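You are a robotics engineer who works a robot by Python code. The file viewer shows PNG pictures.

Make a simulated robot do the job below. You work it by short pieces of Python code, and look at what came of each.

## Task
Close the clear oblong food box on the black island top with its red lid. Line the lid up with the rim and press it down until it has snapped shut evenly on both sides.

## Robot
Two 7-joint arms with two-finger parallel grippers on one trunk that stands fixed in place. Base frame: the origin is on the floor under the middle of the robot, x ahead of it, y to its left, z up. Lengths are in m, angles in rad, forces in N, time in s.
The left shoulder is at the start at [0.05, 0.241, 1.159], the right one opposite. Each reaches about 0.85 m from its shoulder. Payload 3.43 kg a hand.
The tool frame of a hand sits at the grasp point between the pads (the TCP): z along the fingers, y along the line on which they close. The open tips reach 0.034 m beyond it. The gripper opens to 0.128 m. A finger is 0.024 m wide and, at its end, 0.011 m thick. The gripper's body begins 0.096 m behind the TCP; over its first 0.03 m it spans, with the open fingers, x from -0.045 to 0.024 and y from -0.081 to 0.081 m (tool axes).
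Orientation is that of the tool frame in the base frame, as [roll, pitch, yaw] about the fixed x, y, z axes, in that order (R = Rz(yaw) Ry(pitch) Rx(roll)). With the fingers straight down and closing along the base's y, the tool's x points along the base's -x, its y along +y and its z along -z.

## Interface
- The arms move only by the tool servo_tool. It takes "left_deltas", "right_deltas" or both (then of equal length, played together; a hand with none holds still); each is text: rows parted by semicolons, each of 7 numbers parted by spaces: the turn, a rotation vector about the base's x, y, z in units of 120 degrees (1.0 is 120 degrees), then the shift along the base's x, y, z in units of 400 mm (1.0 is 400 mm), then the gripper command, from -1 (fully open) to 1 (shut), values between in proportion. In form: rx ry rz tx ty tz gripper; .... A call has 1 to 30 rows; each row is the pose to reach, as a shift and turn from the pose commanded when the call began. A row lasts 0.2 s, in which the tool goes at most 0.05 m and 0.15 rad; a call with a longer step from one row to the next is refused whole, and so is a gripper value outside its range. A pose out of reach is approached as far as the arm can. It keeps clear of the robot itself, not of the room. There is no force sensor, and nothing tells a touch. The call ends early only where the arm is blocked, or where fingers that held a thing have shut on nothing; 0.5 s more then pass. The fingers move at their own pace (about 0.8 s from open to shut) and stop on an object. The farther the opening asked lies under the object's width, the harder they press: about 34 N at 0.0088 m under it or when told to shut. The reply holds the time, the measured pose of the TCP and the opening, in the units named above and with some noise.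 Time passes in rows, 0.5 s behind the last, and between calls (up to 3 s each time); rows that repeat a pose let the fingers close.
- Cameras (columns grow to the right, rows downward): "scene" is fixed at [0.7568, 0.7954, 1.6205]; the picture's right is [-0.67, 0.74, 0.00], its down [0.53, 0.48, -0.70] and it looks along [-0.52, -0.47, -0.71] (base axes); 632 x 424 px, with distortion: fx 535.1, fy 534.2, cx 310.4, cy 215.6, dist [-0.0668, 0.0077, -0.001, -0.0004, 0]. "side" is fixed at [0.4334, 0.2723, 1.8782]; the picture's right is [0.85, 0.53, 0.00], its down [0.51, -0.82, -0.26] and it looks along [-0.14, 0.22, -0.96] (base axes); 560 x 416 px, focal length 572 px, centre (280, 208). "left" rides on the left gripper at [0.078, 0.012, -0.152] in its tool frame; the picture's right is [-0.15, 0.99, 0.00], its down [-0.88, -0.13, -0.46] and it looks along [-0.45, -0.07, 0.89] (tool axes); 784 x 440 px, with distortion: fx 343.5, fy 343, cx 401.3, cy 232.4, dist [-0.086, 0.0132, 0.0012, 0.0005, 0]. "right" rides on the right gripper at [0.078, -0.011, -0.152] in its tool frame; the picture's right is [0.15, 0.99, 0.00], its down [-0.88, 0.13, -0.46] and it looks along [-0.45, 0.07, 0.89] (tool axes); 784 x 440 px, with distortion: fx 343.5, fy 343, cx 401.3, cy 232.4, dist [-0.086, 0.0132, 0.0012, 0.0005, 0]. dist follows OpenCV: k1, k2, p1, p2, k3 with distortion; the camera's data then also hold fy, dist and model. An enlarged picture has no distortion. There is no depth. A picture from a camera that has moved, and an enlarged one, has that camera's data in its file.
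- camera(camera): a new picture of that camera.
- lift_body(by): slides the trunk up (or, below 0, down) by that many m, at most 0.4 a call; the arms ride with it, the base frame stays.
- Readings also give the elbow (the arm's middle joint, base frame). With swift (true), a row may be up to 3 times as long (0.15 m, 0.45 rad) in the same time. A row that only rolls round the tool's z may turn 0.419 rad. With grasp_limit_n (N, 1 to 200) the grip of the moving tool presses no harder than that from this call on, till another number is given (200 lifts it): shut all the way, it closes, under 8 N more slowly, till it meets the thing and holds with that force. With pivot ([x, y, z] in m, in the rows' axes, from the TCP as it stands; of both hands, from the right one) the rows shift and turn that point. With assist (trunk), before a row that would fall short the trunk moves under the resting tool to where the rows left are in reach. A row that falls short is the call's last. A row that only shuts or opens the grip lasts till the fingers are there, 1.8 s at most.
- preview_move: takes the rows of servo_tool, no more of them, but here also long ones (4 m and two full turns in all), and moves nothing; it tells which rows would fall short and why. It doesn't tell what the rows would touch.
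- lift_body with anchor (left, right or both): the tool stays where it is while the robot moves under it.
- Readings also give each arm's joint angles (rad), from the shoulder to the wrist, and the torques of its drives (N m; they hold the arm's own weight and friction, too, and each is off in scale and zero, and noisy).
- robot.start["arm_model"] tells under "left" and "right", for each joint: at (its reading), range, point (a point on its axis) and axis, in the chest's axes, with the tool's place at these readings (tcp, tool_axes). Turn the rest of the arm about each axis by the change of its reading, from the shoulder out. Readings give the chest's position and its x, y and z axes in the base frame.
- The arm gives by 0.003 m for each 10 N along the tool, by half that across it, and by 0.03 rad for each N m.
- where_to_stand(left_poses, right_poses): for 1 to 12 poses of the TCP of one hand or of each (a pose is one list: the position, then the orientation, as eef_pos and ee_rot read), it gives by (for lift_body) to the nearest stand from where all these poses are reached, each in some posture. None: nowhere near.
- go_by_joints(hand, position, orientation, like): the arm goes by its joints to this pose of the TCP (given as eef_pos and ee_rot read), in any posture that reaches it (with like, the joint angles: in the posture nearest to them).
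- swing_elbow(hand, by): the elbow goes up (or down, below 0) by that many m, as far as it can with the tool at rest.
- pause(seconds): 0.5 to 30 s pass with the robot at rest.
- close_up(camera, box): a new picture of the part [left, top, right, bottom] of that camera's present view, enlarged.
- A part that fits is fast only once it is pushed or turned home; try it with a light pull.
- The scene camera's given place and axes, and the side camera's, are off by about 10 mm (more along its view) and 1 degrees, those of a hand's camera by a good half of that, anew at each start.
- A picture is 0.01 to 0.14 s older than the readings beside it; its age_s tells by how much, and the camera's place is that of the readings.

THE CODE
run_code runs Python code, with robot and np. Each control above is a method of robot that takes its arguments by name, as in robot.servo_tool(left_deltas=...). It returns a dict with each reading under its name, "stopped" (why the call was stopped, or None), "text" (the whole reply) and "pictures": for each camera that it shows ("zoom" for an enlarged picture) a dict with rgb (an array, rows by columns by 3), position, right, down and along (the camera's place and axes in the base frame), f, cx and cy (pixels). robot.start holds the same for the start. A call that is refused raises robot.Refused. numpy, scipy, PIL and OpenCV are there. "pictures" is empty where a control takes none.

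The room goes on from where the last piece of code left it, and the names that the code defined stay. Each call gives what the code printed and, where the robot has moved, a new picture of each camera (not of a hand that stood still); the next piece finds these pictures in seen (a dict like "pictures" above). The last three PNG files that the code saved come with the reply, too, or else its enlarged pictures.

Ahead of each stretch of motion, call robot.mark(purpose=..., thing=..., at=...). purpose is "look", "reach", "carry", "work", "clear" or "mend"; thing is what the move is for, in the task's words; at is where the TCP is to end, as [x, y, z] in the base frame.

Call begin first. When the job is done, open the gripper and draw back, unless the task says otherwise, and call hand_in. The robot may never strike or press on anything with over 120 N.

Request:
begin()

```text
The code runs in /workdir/runs/start0.
time_s: 0.0
left_eef_pos: [0.2148, 0.3049, 1.1846]
left_ee_rot: [-3.141, 0.001, -3.141]
left_opening: 0.1282
left_joint angles: [0.389, 2.162, 0.422, 2.189, -0.597, 1.812, -2.382]
left_joint torques: [2.44, 6.05, 2.13, -3.83, -0.03, -0.03, 0.0]
left_elbow: [-0.0008, 0.4935, 1.333]
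right_eef_pos: [0.3719, 0.028, 1.1597]
right_ee_rot: [3.141, -0.002, -3.14]
right_opening: 0.1279
right_joint angles: [2.07, 0.113, -1.401, 1.463, -1.086, 1.824, -1.688]
right_joint torques: [13.55, 3.57, 5.61, -1.75, -0.17, 0.12, -0.06]
right_elbow: [0.3226, -0.2566, 1.3128]
trunk travel left (down, up): [-0.331, 0.07]
chest position: [-0.0001, 0.0002, 1.1585]
chest axes: [[1.0, 0.0004, 0.0], [-0.0004, 1.0, 0.0], [0.0, 0.0, 1.0]]
at 0 s; pictures: scene, right, left, side
```

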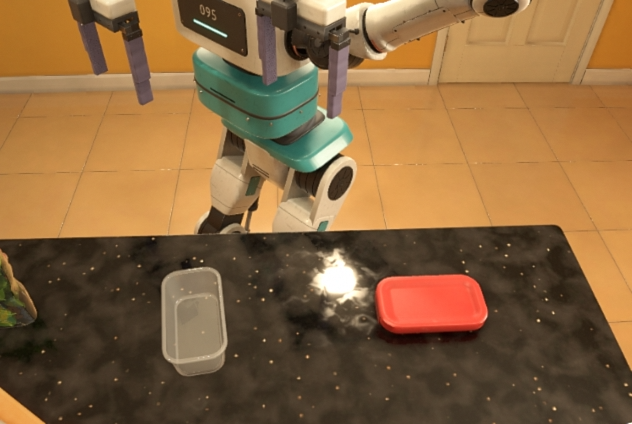

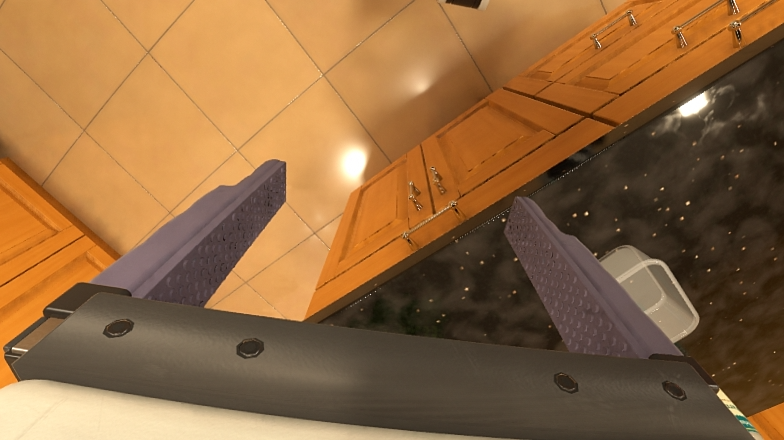

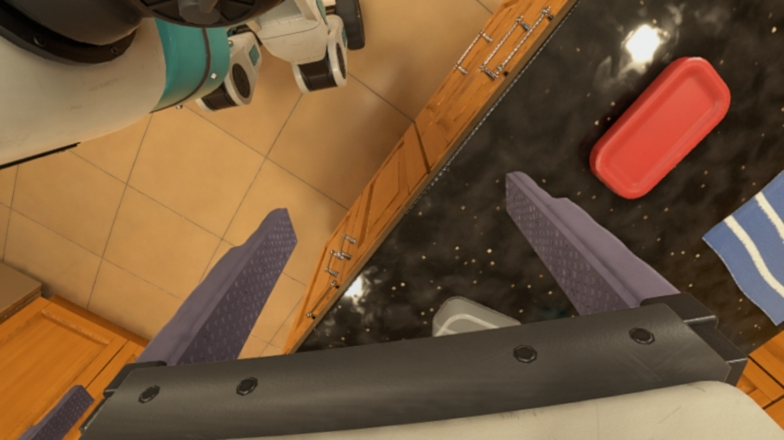

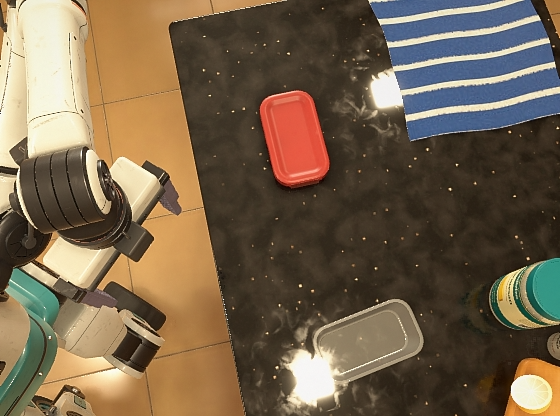

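```python
from PIL import Image
print(robot.start.keys())
for k,v in robot.start['pictures'].items():
    print(k,{a:(b if a!='rgb' else b.shape) for a,b in v.items()})
print(robot.start['arm_model'])
Z={}
def zoom(name,cam,box):
    r=robot.close_up(camera=cam,box=box)
    p=r['pictures']['zoom']; Z[name]=p
    Image.fromarray(p['rgb']).save(name+'.png')
    print(name,{a:(b if a!='rgb' else b.shape) for a,b in p.items()})
    return p
zoom('sc_lid','scene',[362,255,502,349])
zoom('sc_box','scene',[105,258,285,382])
zoom('l_lid','left',[560,40,760,215])
```

```text
dict_keys(['stopped', 'text', 'time_s', 'left_eef_pos', 'left_ee_rot', 'left_opening', 'left_joint angles', 'left_joint torques', 'left_elbow', 'right_eef_pos', 'right_ee_rot', 'right_opening', 'right_joint angles', 'right_joint torques', 'right_elbow', 'trunk travel left (down, up)', 'chest position', 'chest axes', 'pictures', 'arm_model'])
scene {'position': array([0.7568, 0.7954, 1.6205]), 'right': array([-0.6747,  0.7381,  0.    ]), 'down': array([ 0.5262,  0.481 , -0.7013]), 'along': array([-0.5176, -0.4732, -0.7129]), 'f': 535.1, 'cx': 310.4, 'cy': 215.6, 'fy': 534.2, 'dist': array([-0.0668,  0.0077, -0.001 , -0.0004,  0.    ]), 'model': 'radial', 'age_s': 0.057, 'rgb': (424, 632, 3)}
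right {'position': array([0.2938, 0.0149, 1.3117]), 'right': array([-1.470e-01,  9.892e-01, -4.000e-04]), 'down': array([0.8809, 0.1311, 0.4546]), 'along': array([ 0.4498,  0.0664, -0.8906]), 'f': 343.5, 'cx': 401.3, 'cy': 232.4, 'fy': 343.0, 'dist': array([-0.086 ,  0.0132,  0.0012,  0.0005,  0.    ]), 'model': 'radial', 'age_s': 0.053, 'rgb': (440, 784, 3)}
left {'position': array([0.1387, 0.3162, 1.3357]), 'right': array([ 1.446e-01,  9.894e-01, -7.000e-04]), 'down': array([ 0.88  , -0.1283,  0.4572]), 'along': array([ 0.4524, -0.0668, -0.8894]), 'f': 343.5, 'cx': 401.3, 'cy': 232.4, 'fy': 343.0, 'dist': array([-0.086 ,  0.0132,  0.0012,  0.0005,  0.    ]), 'model': 'radial', 'age_s': 0.022, 'rgb': (440, 784, 3)}
side {'position': array([0.4334, 0.2723, 1.8782]), 'right': array([0.8484, 0.5294, 0.    ]), 'down': array([ 0.5105, -0.8181, -0.2648]), 'along': array([-0.1402,  0.2247, -0.9643]), 'f': 571.5, 'cx': 280.0, 'cy': 208.0, 'age_s': 0.07, 'rgb': (416, 560, 3)}
{'left': {'at': [0.38834, 2.16246, 0.42324, 2.18899, -0.59603, 1.81165, -2.3822], 'range': [[-1.15192, 2.96706], [-0.40143, 2.56563], [-2.56563, 2.56563], [0.03491, 2.51327], [-2.86234, 2.86234], [-2.00713, 2.00713], [-3.00197, 3.00197]], 'point': [[0.05, 0.1767, 0.0], [0.05, 0.2411, 0.0], [0.0304, 0.3183, 0.048], [-0.0012, 0.4939, 0.1732], [0.0713, 0.4406, 0.2123], [0.2151, 0.3044, 0.2611], [0.2152, 0.3044, 0.2061]], 'axis': [[0.0, -1.0, 0.0], [0.9255, 0.0, 0.3787], [0.2112, -0.83, -0.5162], [0.6667, 0.5086, -0.5449], [-0.7049, 0.6677, -0.2393], [0.6876, 0.7261, 0.0002], [-0.0008, 0.0004, 1.0]], 'slides': [False, False, False, False, False, False, False], 'tcp': [0.2153, 0.3043, 0.0251], 'tool_axes': [[-1.0, -0.0011, -0.0008], [-0.0011, 1.0, -0.0004], [0.0008, -0.0004, -1.0]]}, 'right': {'at': [2.07048, 0.11362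, -1.40237, 1.46259, -1.08525, 1.82422, -1.68704], 'range': [[-1.15192, 2.96706], [-0.40143, 2.56563], [-2.56563, 2.56563], [0.03491, 2.51327], [-2.86234, 2.86234], [-2.00713, 2.00713], [-3.00197, 3.00197]], 'point': [[0.05, -0.1768, 0.0], [0.05, -0.2412, 0.0], [0.1311, -0.2517, 0.0443], [0.3207, -0.2567, 0.1516], [0.3487, -0.1688, 0.1847], [0.3716, 0.0274, 0.2359], [0.3715, 0.0274, 0.1809]], 'axis': [[0.0, -1.0, 0.0], [0.4791, 0.0, -0.8777], [0.8721, -0.1134, 0.476], [-0.489, -0.1666, 0.8562], [0.1118, 0.9615, 0.2509], [-0.9933, 0.1155, 0.0003], [-0.0002, 0.0002, -1.0]], 'slides': [False, False, False, False, False, False, False], 'tcp': [0.3715, 0.0274, -0.0001], 'tool_axes': [[-1.0, -0.0005, 0.0002], [-0.0005, 1.0, 0.0002], [-0.0002, 0.0002, -1.0]]}}
sc_lid {'position': array([0.7568, 0.7954, 1.6205]), 'right': array([-0.6747,  0.7381,  0.    ]), 'down': array([ 0.5262,  0.481 , -0.7013]), 'along': array([-0.5176, -0.4732, -0.7129]), 'f': 2347.6, 'cx': -223.6, 'cy': -173.6, 'age_s': 0.057, 'rgb': (421, 632, 3)}
sc_box {'position': array([0.7568, 0.7954, 1.6205]), 'right': array([-0.6747,  0.7381,  0.    ]), 'down': array([ 0.5262,  0.481 , -0.7013]), 'along': array([-0.5176, -0.4732, -0.7129]), 'f': 1772.8, 'cx': 704.0, 'cy': -140.9, 'age_s': 0.057, 'rgb': (421, 632, 3)}
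l_lid {'position': array([0.1387, 0.3162, 1.3357]), 'right': array([ 1.446e-01,  9.894e-01, -7.000e-04]), 'down': array([ 0.88  , -0.1283,  0.4572]), 'along': array([ 0.4524, -0.0668, -0.8894]), 'f': 762.0, 'cx': -234.9, 'cy': 482.9, 'age_s': 0.022, 'rgb': (443, 784, 3)}
at 0 s; pictures: sc_lid.png, sc_box.png, l_lid.png
```

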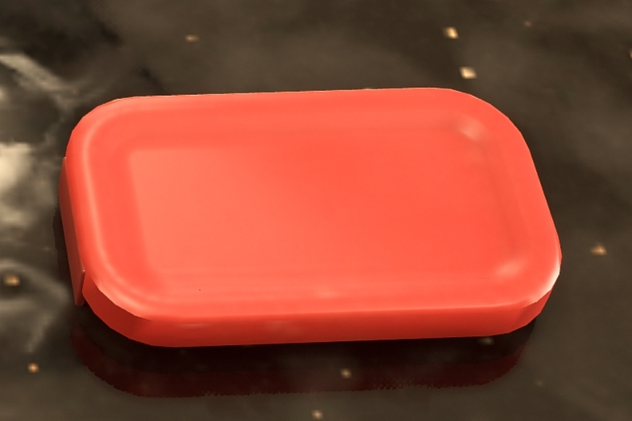

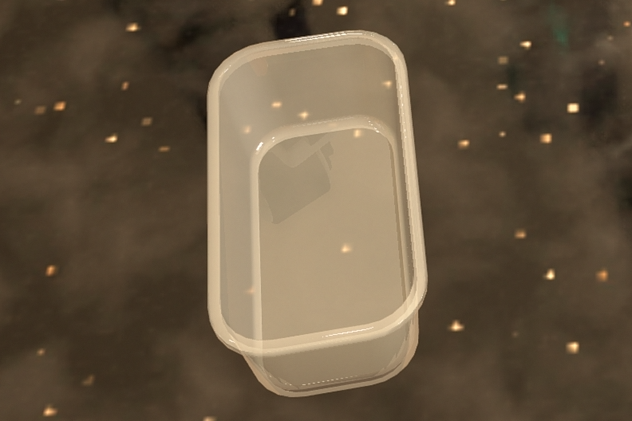

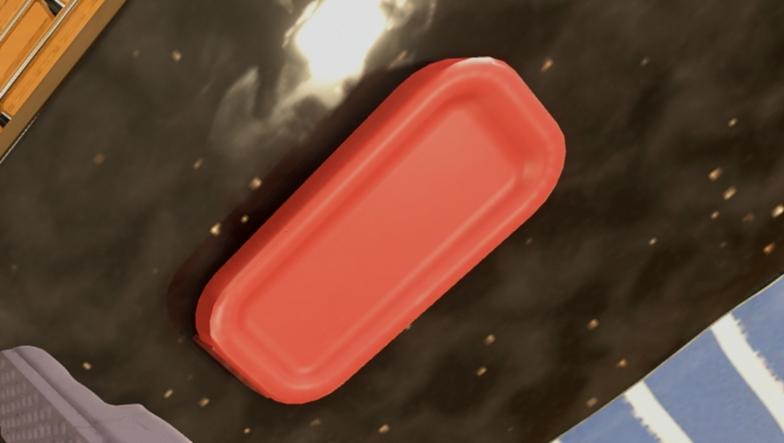

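```python
zoom('sd_lid','side',[220,82,370,194])
zoom('sd_box','side',[295,285,445,397])
zoom('r_box','right',[560,230,760,355])
```

```text
sd_lid {'position': array([0.4334, 0.2723, 1.8782]), 'right': array([0.8484, 0.5294, 0.    ]), 'down': array([ 0.5105, -0.8181, -0.2648]), 'along': array([-0.1402,  0.2247, -0.9643]), 'f': 2122.6, 'cx': 224.3, 'cy': 468.0, 'age_s': 0.07, 'rgb': (416, 560, 3)}
sd_box {'position': array([0.4334, 0.2723, 1.8782]), 'right': array([0.8484, 0.5294, 0.    ]), 'down': array([ 0.5105, -0.8181, -0.2648]), 'along': array([-0.1402,  0.2247, -0.9643]), 'f': 2122.6, 'cx': -54.3, 'cy': -286.0, 'age_s': 0.07, 'rgb': (416, 560, 3)}
r_box {'position': array([0.2938, 0.0149, 1.3117]), 'right': array([-1.470e-01,  9.892e-01, -4.000e-04]), 'down': array([0.8809, 0.1311, 0.4546]), 'along': array([ 0.4498,  0.0664, -0.8906]), 'f': 1099.4, 'cx': -501.8, 'cy': 10.3, 'age_s': 0.053, 'rgb': (443, 784, 3)}
at 0 s; pictures: sd_lid.png, sd_box.png, r_box.png
```

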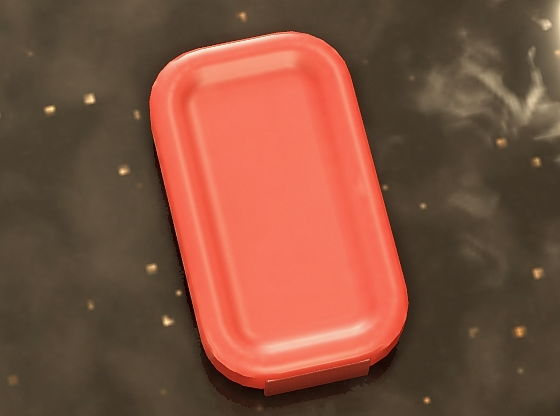

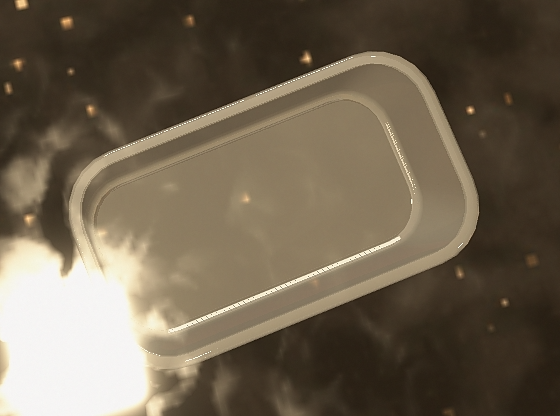

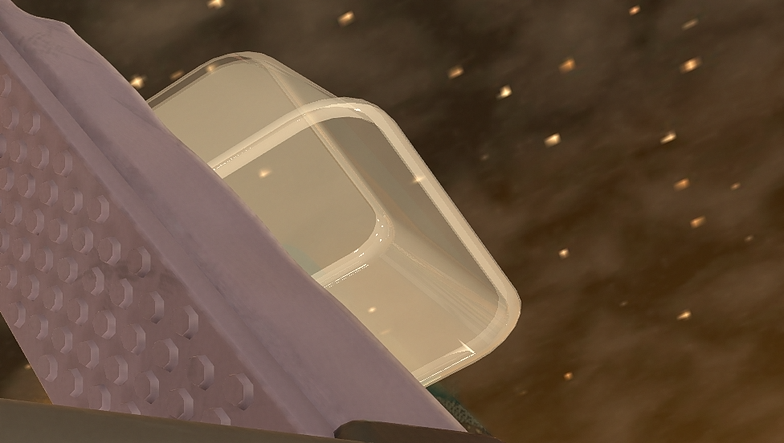

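```python
import cv2
from scipy.spatial.transform import Rotation as Rot
from scipy.optimize import least_squares
S=robot.start['pictures']
def Kd(p):
    K=np.array([[p['f'],0,p['cx']],[0,p.get('fy',p['f']),p['cy']],[0,0,1.]])
    d=np.array(p['dist'],float) if p.get('dist') is not None else np.zeros(5)
    return K,d
def Rc(p):
    M=np.array([p['right'],p['down'],p['along']],float).T
    U,_,Vt=np.linalg.svd(M); return U@Vt
def rays(p,uv):
    K,d=Kd(p); uv=np.array(uv,float).reshape(-1,1,2)
    n=cv2.undistortPointsIter(uv,K,d,None,None,(3,50,1e-9)).reshape(-1,2)
    v=np.c_[n,np.ones(len(n))]@Rc(p).T
    return v/np.linalg.norm(v,axis=1)[:,None]
def proj(p,X):
    K,d=Kd(p); X=np.array(X,float).reshape(-1,3)
    Xc=(X-p['position'])@Rc(p)
    return cv2.projectPoints(Xc,np.zeros(3),np.zeros(3),K,d)[0].reshape(-1,2)
def onz(p,uv,z):
    v=rays(p,uv); o=np.array(p['position'])
    return o+v*((z-o[2])/v[:,2])[:,None]
def tri(obs):
    A=np.zeros((3,3));b=np.zeros(3)
    L=[]
    for p,uv in obs:
        v=rays(p,uv)[0];M=np.eye(3)-np.outer(v,v);A+=M;b+=M@p['position'];L.append((M,p['position']))
    X=np.linalg.solve(A,b)
    return X,[round(float(np.linalg.norm(M@(X-o))),4) for M,o in L]
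np.set_printoptions(precision=4,suppress=True,linewidth=150)
print('lid',tri([(Z['sc_lid'],(315,200)),(Z['sd_lid'],(279,203)),(Z['l_lid'],(395,225))]))
print('box',tri([(Z['sc_box'],(317,185)),(Z['sd_box'],(275,208))]))
for k in S: Image.fromarray(S[k]['rgb']).save('s0_'+k+'.jpg',quality=95)
```

```text
lid (array([0.2515, 0.6142, 0.9322]), [0.0152, 0.0046, 0.0106])
box (array([0.5375, 0.3728, 0.9635]), [0.0067, 0.0067])
at 0 s; pictures: none, as the robot has not moved
```

```python
def zoomq(cam,box):
    return robot.close_up(camera=cam,box=[int(b) for b in box])['pictures']['zoom']
def ortho(p,z,x0=0.0,x1=0.9,y0=0.0,y1=0.9,res=0.001):
    xs=np.arange(x0,x1,res); ys=np.arange(y1,y0,-res)
    X,Y=np.meshgrid(xs,ys); P=np.c_[X.ravel(),Y.ravel(),np.full(X.size,z)]
    K,d=Kd(p); Xc=(P-p['position'])@Rc(p)
    x=Xc[:,0]/Xc[:,2]; y=Xc[:,1]/Xc[:,2]; r2=x*x+y*y
    k=1+d[0]*r2+d[1]*r2*r2
    u=(x*k+2*d[2]*x*y+d[3]*(r2+2*x*x))*K[0,0]+K[0,2]; v=(y*k+d[2]*(r2+2*y*y)+2*d[3]*x*y)*K[1,1]+K[1,2]
    u[Xc[:,2]<=0]=-1
    return cv2.remap(p['rgb'],u.reshape(X.shape).astype('f4'),v.reshape(X.shape).astype('f4'),cv2.INTER_CUBIC)
O={k:ortho(S[k],0.915) for k in S}
Image.fromarray(np.vstack([np.hstack([O['scene'],O['side']]),np.hstack([O['left'],O['right']])])).save('o.png')
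```

```text
at 0 s; pictures: o.png
```

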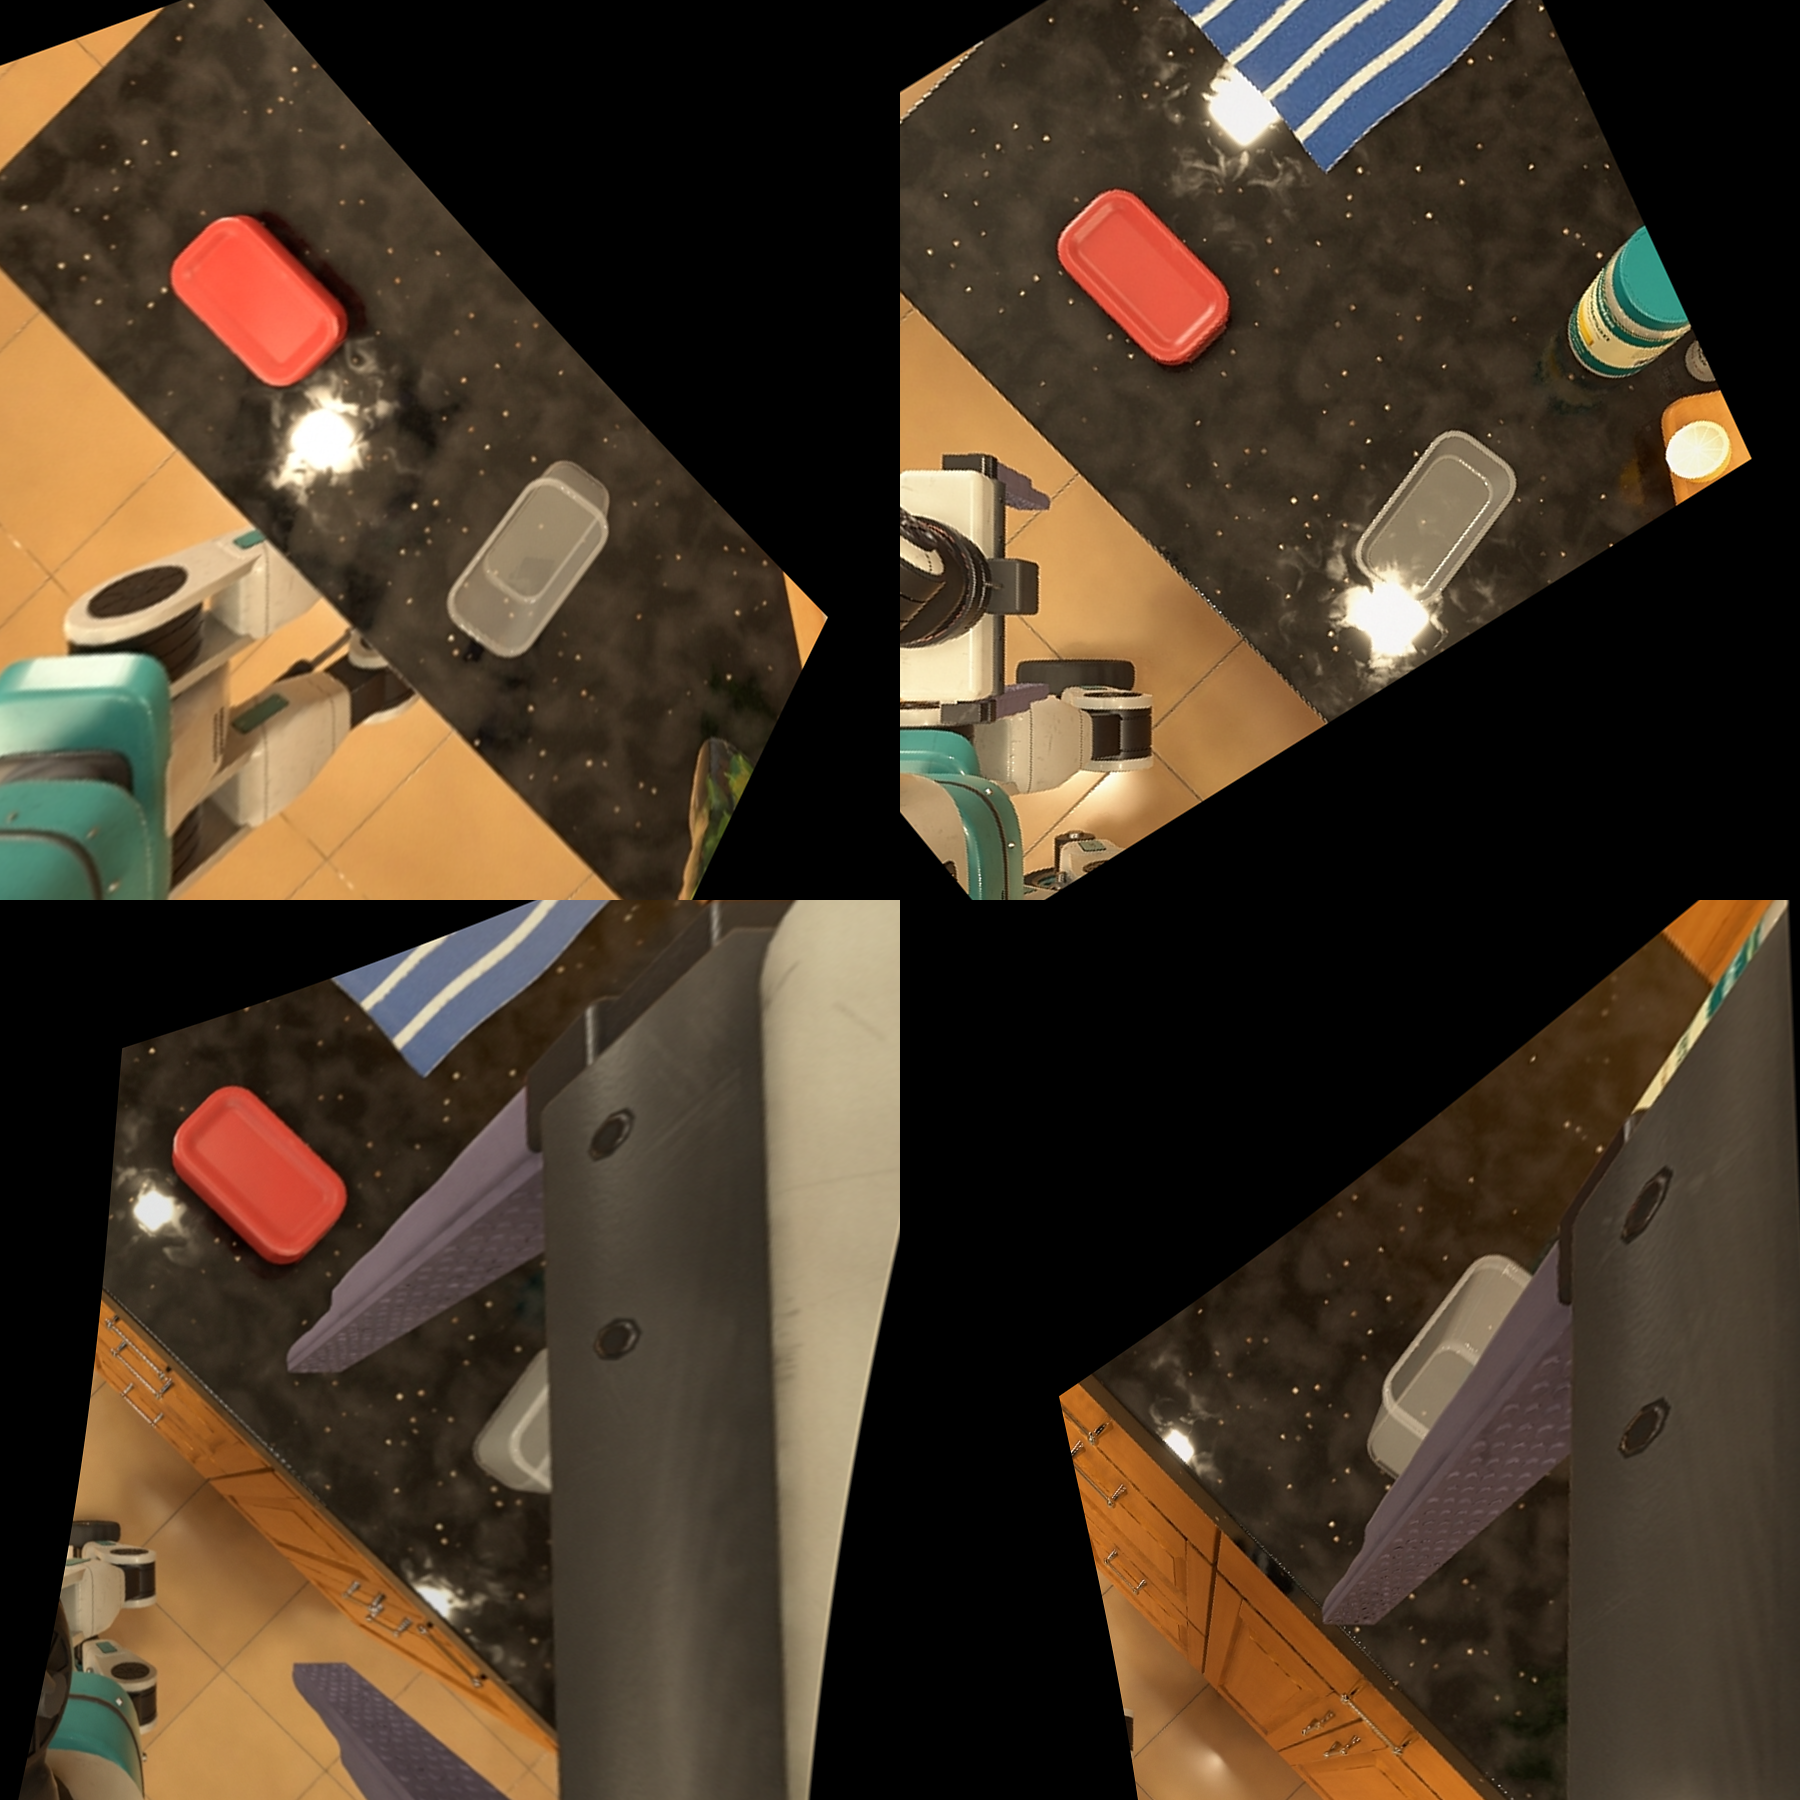

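```python
import time
SZ={'scene':(632,424),'side':(560,416),'left':(784,440),'right':(784,440)}
def mosaic(cam,n=3,box=None):
    W,H=SZ[cam]
    if box is None: box=[0,0,W,H]
    w,h=W/n,H/n
    nx=max(1,int(np.ceil((box[2]-box[0]-w)/(w*0.85)))+1); ny=max(1,int(np.ceil((box[3]-box[1]-h)/(h*0.85)))+1)
    T=[]
    for x in np.linspace(box[0],max(box[0],box[2]-w),nx):
        for y in np.linspace(box[1],max(box[1],box[3]-h),ny):
            x_=min(x,W-w);y_=min(y,H-h)
            T.append(zoomq(cam,[x_,y_,min(W,x_+w),min(H,y_+h)]))
    f=S[cam]['f']*n
    xa=min(-t['cx']/t['f'] for t in T); xb=max((t['rgb'].shape[1]-t['cx'])/t['f'] for t in T)
    ya=min(-t['cy']/t['f'] for t in T); yb=max((t['rgb'].shape[0]-t['cy'])/t['f'] for t in T)
    cx=-xa*f; cy=-ya*f; Wm=int((xb-xa)*f); Hm=int((yb-ya)*f)
    acc=np.zeros((Hm,Wm,3),'f4'); ws=np.zeros((Hm,Wm),'f4')
    for t in T:
        s=f/t['f']; M=np.array([[s,0,cx-s*(t['cx']-.5)],[0,s,cy-s*(t['cy']-.5)]])
        hh,ww=t['rgb'].shape[:2]
        wt=np.minimum.outer(np.minimum(np.arange(hh),np.arange(hh)[::-1]),np.minimum(np.arange(ww),np.arange(ww)[::-1])).astype('f4')
        wt=cv2.warpAffine(wt,M,(Wm,Hm)); im=cv2.warpAffine(t['rgb'].astype('f4'),M,(Wm,Hm),flags=cv2.INTER_CUBIC,borderMode=cv2.BORDER_REPLICATE)
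        acc+=im*wt[...,None]; ws+=wt
    p={k:np.mean([t[k] for t in T],0) for k in ['position','right','down','along']}
    p.update(f=f,cx=cx,cy=cy,rgb=np.clip(acc/np.maximum(ws,1e-6)[...,None],0,255).astype('u1'),cam=cam)
    p['spread']=np.std([t['position'] for t in T],0)
    return p
t0=time.time()
M0={k:mosaic(k,3) for k in SZ}
print(time.time()-t0)
for k in M0: print(k,M0[k]['rgb'].shape,M0[k]['position'],M0[k]['spread'])
Image.fromarray(M0['left']['rgb']).save('m_left.png')
Image.fromarray(M0['scene']['rgb']).save('m_scene.png')
Image.fromarray(M0['side']['rgb']).save('m_side.png')
r=robot.camera(camera='left'); print(r['text'])
```

```text
30.79848051071167
scene (1320, 1973, 3) [0.7568 0.7954 1.6205] [0. 0. 0.]
side (1248, 1680, 3) [0.4334 0.2723 1.8782] [0. 0. 0.]
left (1527, 2710, 3) [0.1387 0.3162 1.3357] [0. 0. 0.]
right (1527, 2710, 3) [0.2938 0.0149 1.3117] [0. 0. 0.]
taken
at 0 s; pictures: m_scene.png, m_side.png
```

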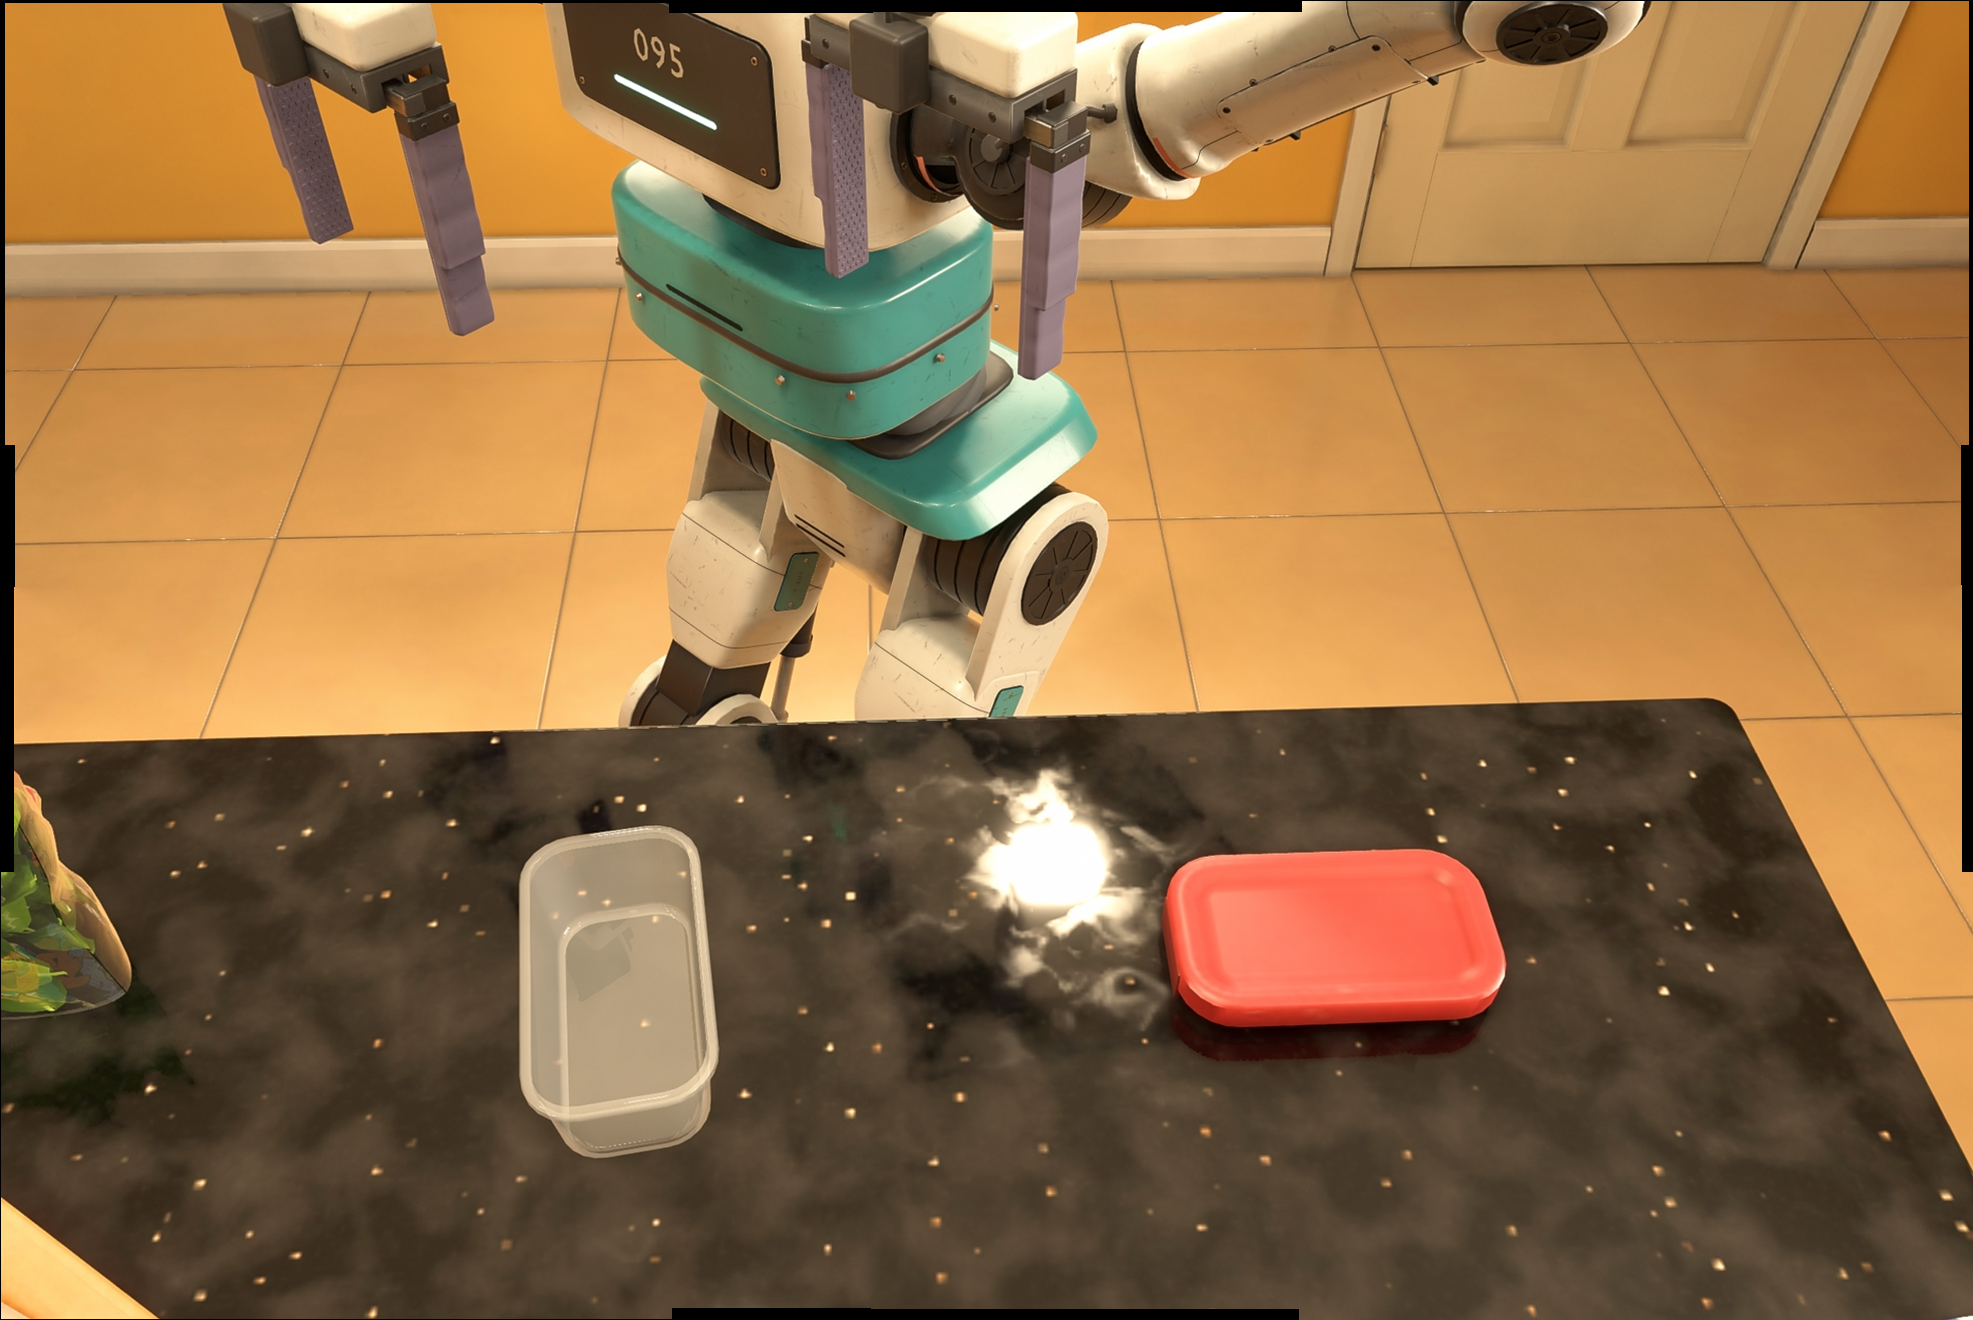

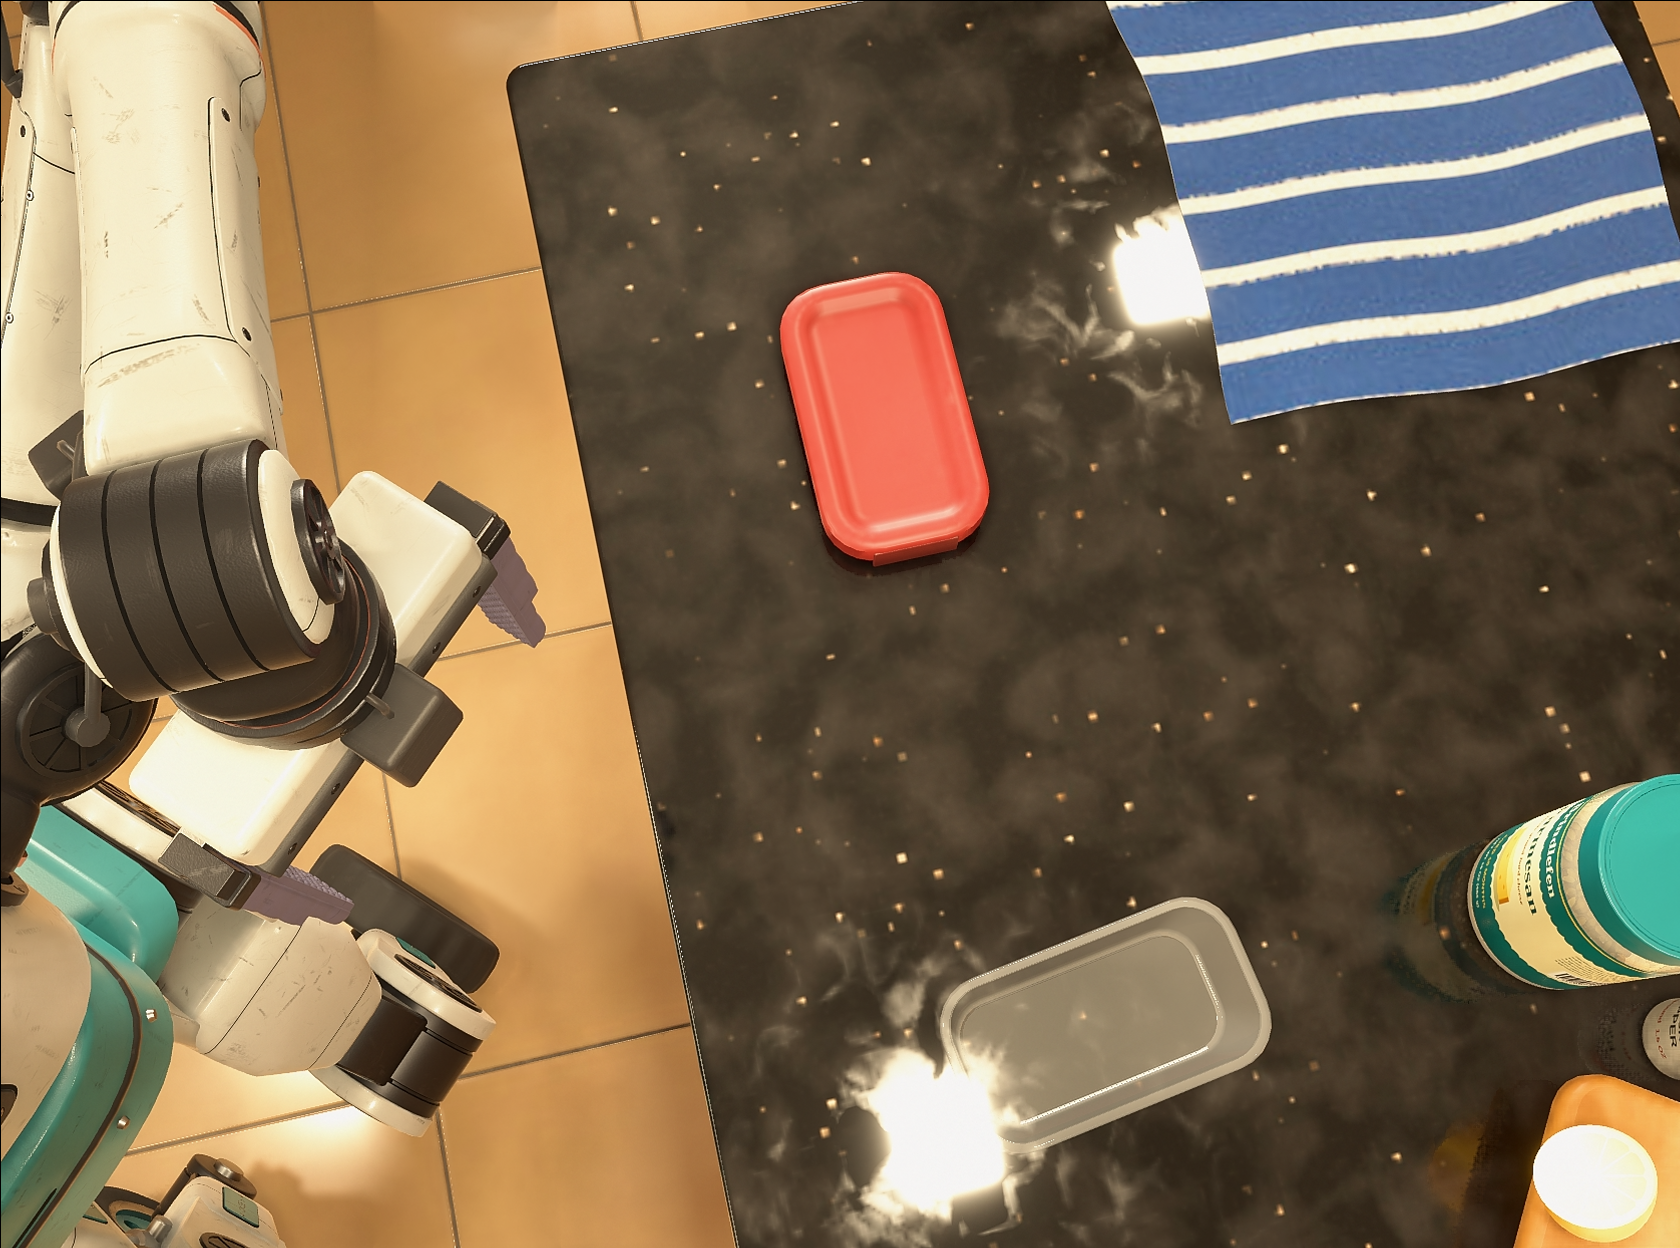

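```python
from scipy import ndimage as ndi
from scipy.spatial import cKDTree
ZT=0.915
def specks(p,z=None,res=0.0005):
    z=ZT if z is None else z
    o=ortho(p,z,-0.1,0.95,0.0,1.0,res).astype('f4')
    g=o.mean(2)
    bg=cv2.medianBlur(g.astype('u1'),31).astype('f4')
    bgc=cv2.medianBlur(o.astype('u1'),31).astype('f4')
    d=cv2.GaussianBlur(g,(0,0),2)-bg
    ok=(bg<110)&(bg>12)&(bgc[...,0]-bgc[...,2]<60)&(bgc[...,2]<bgc[...,1]+1)
    ok=cv2.erode(ok.astype('u1'),np.ones((21,21)))>0
    mx=(d==ndi.maximum_filter(d,15))&(d>28)&ok
    out=[]
    for y,x in zip(*np.nonzero(mx)):
        if min(x,y)<12 or y>g.shape[0]-13 or x>g.shape[1]-13: continue
        w=d[y-10:y+11,x-10:x+11]; 
        ring=np.r_[w[0],w[-1],w[:,0],w[:,-1]]
        if ring.max()>0.35*d[y,x]: continue
        w=np.clip(w-0.35*d[y,x],0,None)
        cy_,cx_=ndi.center_of_mass(w)
        out.append([-0.1+(x-10+cx_)*res,1.0-(y-10+cy_)*res,z])
    out=np.array(out); out=out[out[:,0]+out[:,1]>0.62]
    return proj(p,out),out[:,:2]
def match(A,B,maxd=0.04):
    D=(B[None]-A[:,None]).reshape(-1,2); D=D[np.linalg.norm(D,axis=1)<maxd]
    t=cKDTree(D); n=[len(x) for x in t.query_ball_point(D,0.004)]
    A2=A+D[np.argmax(n)]; tb=cKDTree(B)
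    for th in [0.005,0.005,0.004,0.003,0.002,0.0015]:
        d,j=tb.query(A2); i=np.nonzero(d<th)[0]
        if th>=0.005:
            Hh,_=cv2.estimateAffine2D(A[i],B[j[i]],method=cv2.RANSAC,ransacReprojThreshold=0.0015); Hh=np.r_[Hh,[[0,0,1]]]
        else:
            Hh,_=cv2.findHomography(A[i],B[j[i]],cv2.RANSAC,0.0012)
        A2=cv2.perspectiveTransform(A[None],Hh)[0]
    d,j=tb.query(A2); i=np.nonzero(d<0.0012)[0]
    return i,j[i],d[i]
SP={k:specks(M0[k]) for k in M0}
MT={}
for k in SP:
    if k!='side':
        MT[k]=match(SP[k][1],SP['side'][1]); print(k,len(SP[k][1]),len(MT[k][0]),MT[k][2].mean())
print(len(SP['side'][1]))
zoom('sc_fl','scene',[250,60,356,131])
zoom('sc_fr','scene',[70,50,176,121])
zoom('sd_fl','side',[60,180,240,320])
```

```text
scene 108 70 4.536879502887182e-05
left 74 46 6.52658124803686e-05
right 61 37 6.343996059873455e-05
106
sc_fl {'position': array([0.7568, 0.7954, 1.6205]), 'right': array([-0.6747,  0.7381,  0.    ]), 'down': array([ 0.5262,  0.481 , -0.7013]), 'along': array([-0.5176, -0.4732, -0.7129]), 'f': 3137.5, 'cx': 359.4, 'cy': 918.7, 'age_s': 0.057, 'rgb': (421, 632, 3)}
sc_fr {'position': array([0.7568, 0.7954, 1.6205]), 'right': array([-0.6747,  0.7381,  0.    ]), 'down': array([ 0.5262,  0.481 , -0.7013]), 'along': array([-0.5176, -0.4732, -0.7129]), 'f': 3061.6, 'cx': 1403.2, 'cy': 966.3, 'age_s': 0.057, 'rgb': (421, 632, 3)}
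sd_fl {'position': array([0.4334, 0.2723, 1.8782]), 'right': array([0.8484, 0.5294, 0.    ]), 'down': array([ 0.5105, -0.8181, -0.2648]), 'along': array([-0.1402,  0.2247, -0.9643]), 'f': 1698.1, 'cx': 666.3, 'cy': 83.2, 'age_s': 0.07, 'rgb': (416, 560, 3)}
at 0 s; pictures: sc_fl.png, sc_fr.png, sd_fl.png
```

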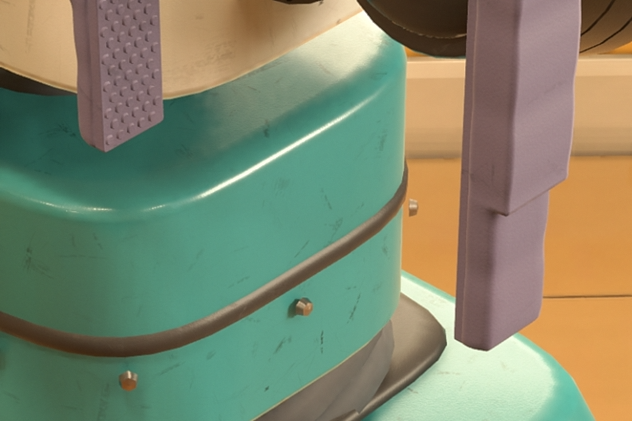

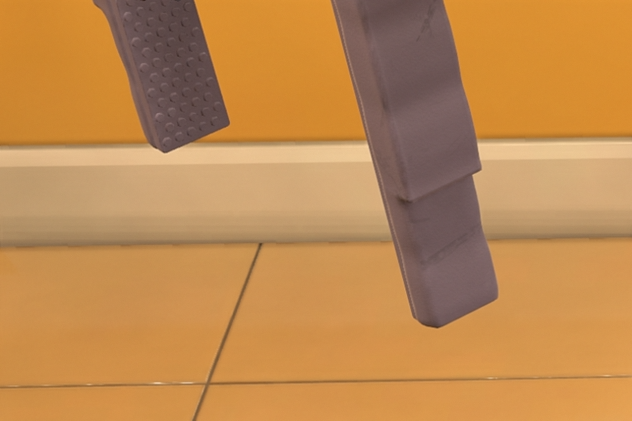

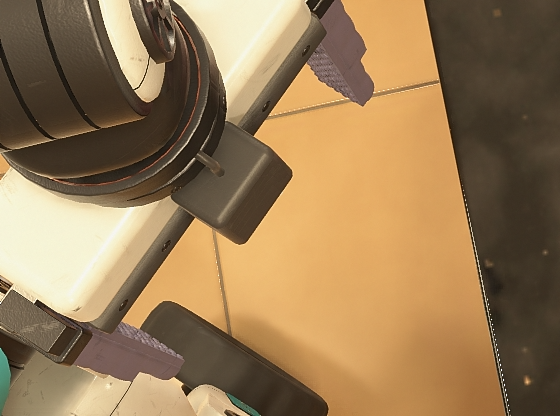

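```python
zoom('l_f1','left',[210,190,350,269])
zoom('l_f2','left',[460,160,600,239])
a=zoomq('right',[210,145,350,224]); b=zoomq('right',[460,180,600,259]); Z['r_f1']=a; Z['r_f2']=b
Image.fromarray(np.vstack([a['rgb'],b['rgb']])).save('r_f.png'); print(a['rgb'].shape)
def T_of(r,h): return np.array(r[h+'_eef_pos']),Rot.from_euler('xyz',r[h+'_ee_rot']).as_matrix()
for h,ks in [('left',['l_f1','l_f2','sc_fl','sd_fl']),('right',['r_f1','r_f2','sc_fr'])]:
    t,R=T_of(robot.start,h)
    P=np.array([[sx*.012,sy*.064,.034] for sy in(-1,1) for sx in(-1,1)])@R.T+t
    for k in ks: print(k,proj(Z[k],P).round(1).tolist())
    print((S[h]['position']-t)@R, R.T@Rc(S[h]))
```

```text
l_f1 {'position': array([0.1387, 0.3162, 1.3357]), 'right': array([ 0.1446,  0.9894, -0.0007]), 'down': array([ 0.88  , -0.1283,  0.4572]), 'along': array([ 0.4524, -0.0668, -0.8894]), 'f': 1849.6, 'cx': 1061.0, 'cy': 238.6, 'age_s': 0.022, 'rgb': (443, 784, 3)}
l_f2 {'position': array([0.1387, 0.3162, 1.3357]), 'right': array([ 0.1446,  0.9894, -0.0007]), 'down': array([ 0.88  , -0.1283,  0.4572]), 'along': array([ 0.4524, -0.0668, -0.8894]), 'f': 1838.5, 'cx': -314.8, 'cy': 404.8, 'age_s': 0.022, 'rgb': (443, 784, 3)}
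(443, 784, 3)
l_f1 [[516.8, 261.9], [454.7, 66.5], [1659.3, 110.9], [1659.5, -102.0]]
l_f2 [[-855.7, 428.0], [-917.5, 233.7], [279.9, 277.8], [280.1, 66.3]]
sc_fl [[173.2, 141.0], [233.3, 107.2], [525.0, 321.2], [584.1, 282.2]]
sd_fl [[216.0, 348.3], [170.5, 318.5], [386.1, 101.7], [341.6, 74.2]]
[ 0.0759  0.0113 -0.1512] [[-0.1452 -0.8804 -0.4514]
 [ 0.9894 -0.1291 -0.0665]
 [ 0.0003 -0.4563  0.8898]]
r_f1 [[484.2, 379.4], [485.1, 171.2], [1608.4, 528.3], [1670.1, 336.9]]
r_f2 [[-892.4, 186.3], [-891.5, -22.5], [235.6, 335.8], [297.5, 143.7]]
sc_fr [[223.0, 154.5], [290.4, 124.3], [471.4, 312.5], [539.9, 278.1]]
[ 0.0784 -0.0129 -0.1519] [[ 0.1454 -0.8803 -0.4517]
 [ 0.9894  0.13    0.0652]
 [ 0.0013 -0.4564  0.8898]]
at 0 s; pictures: l_f1.png, l_f2.png, r_f.png
```

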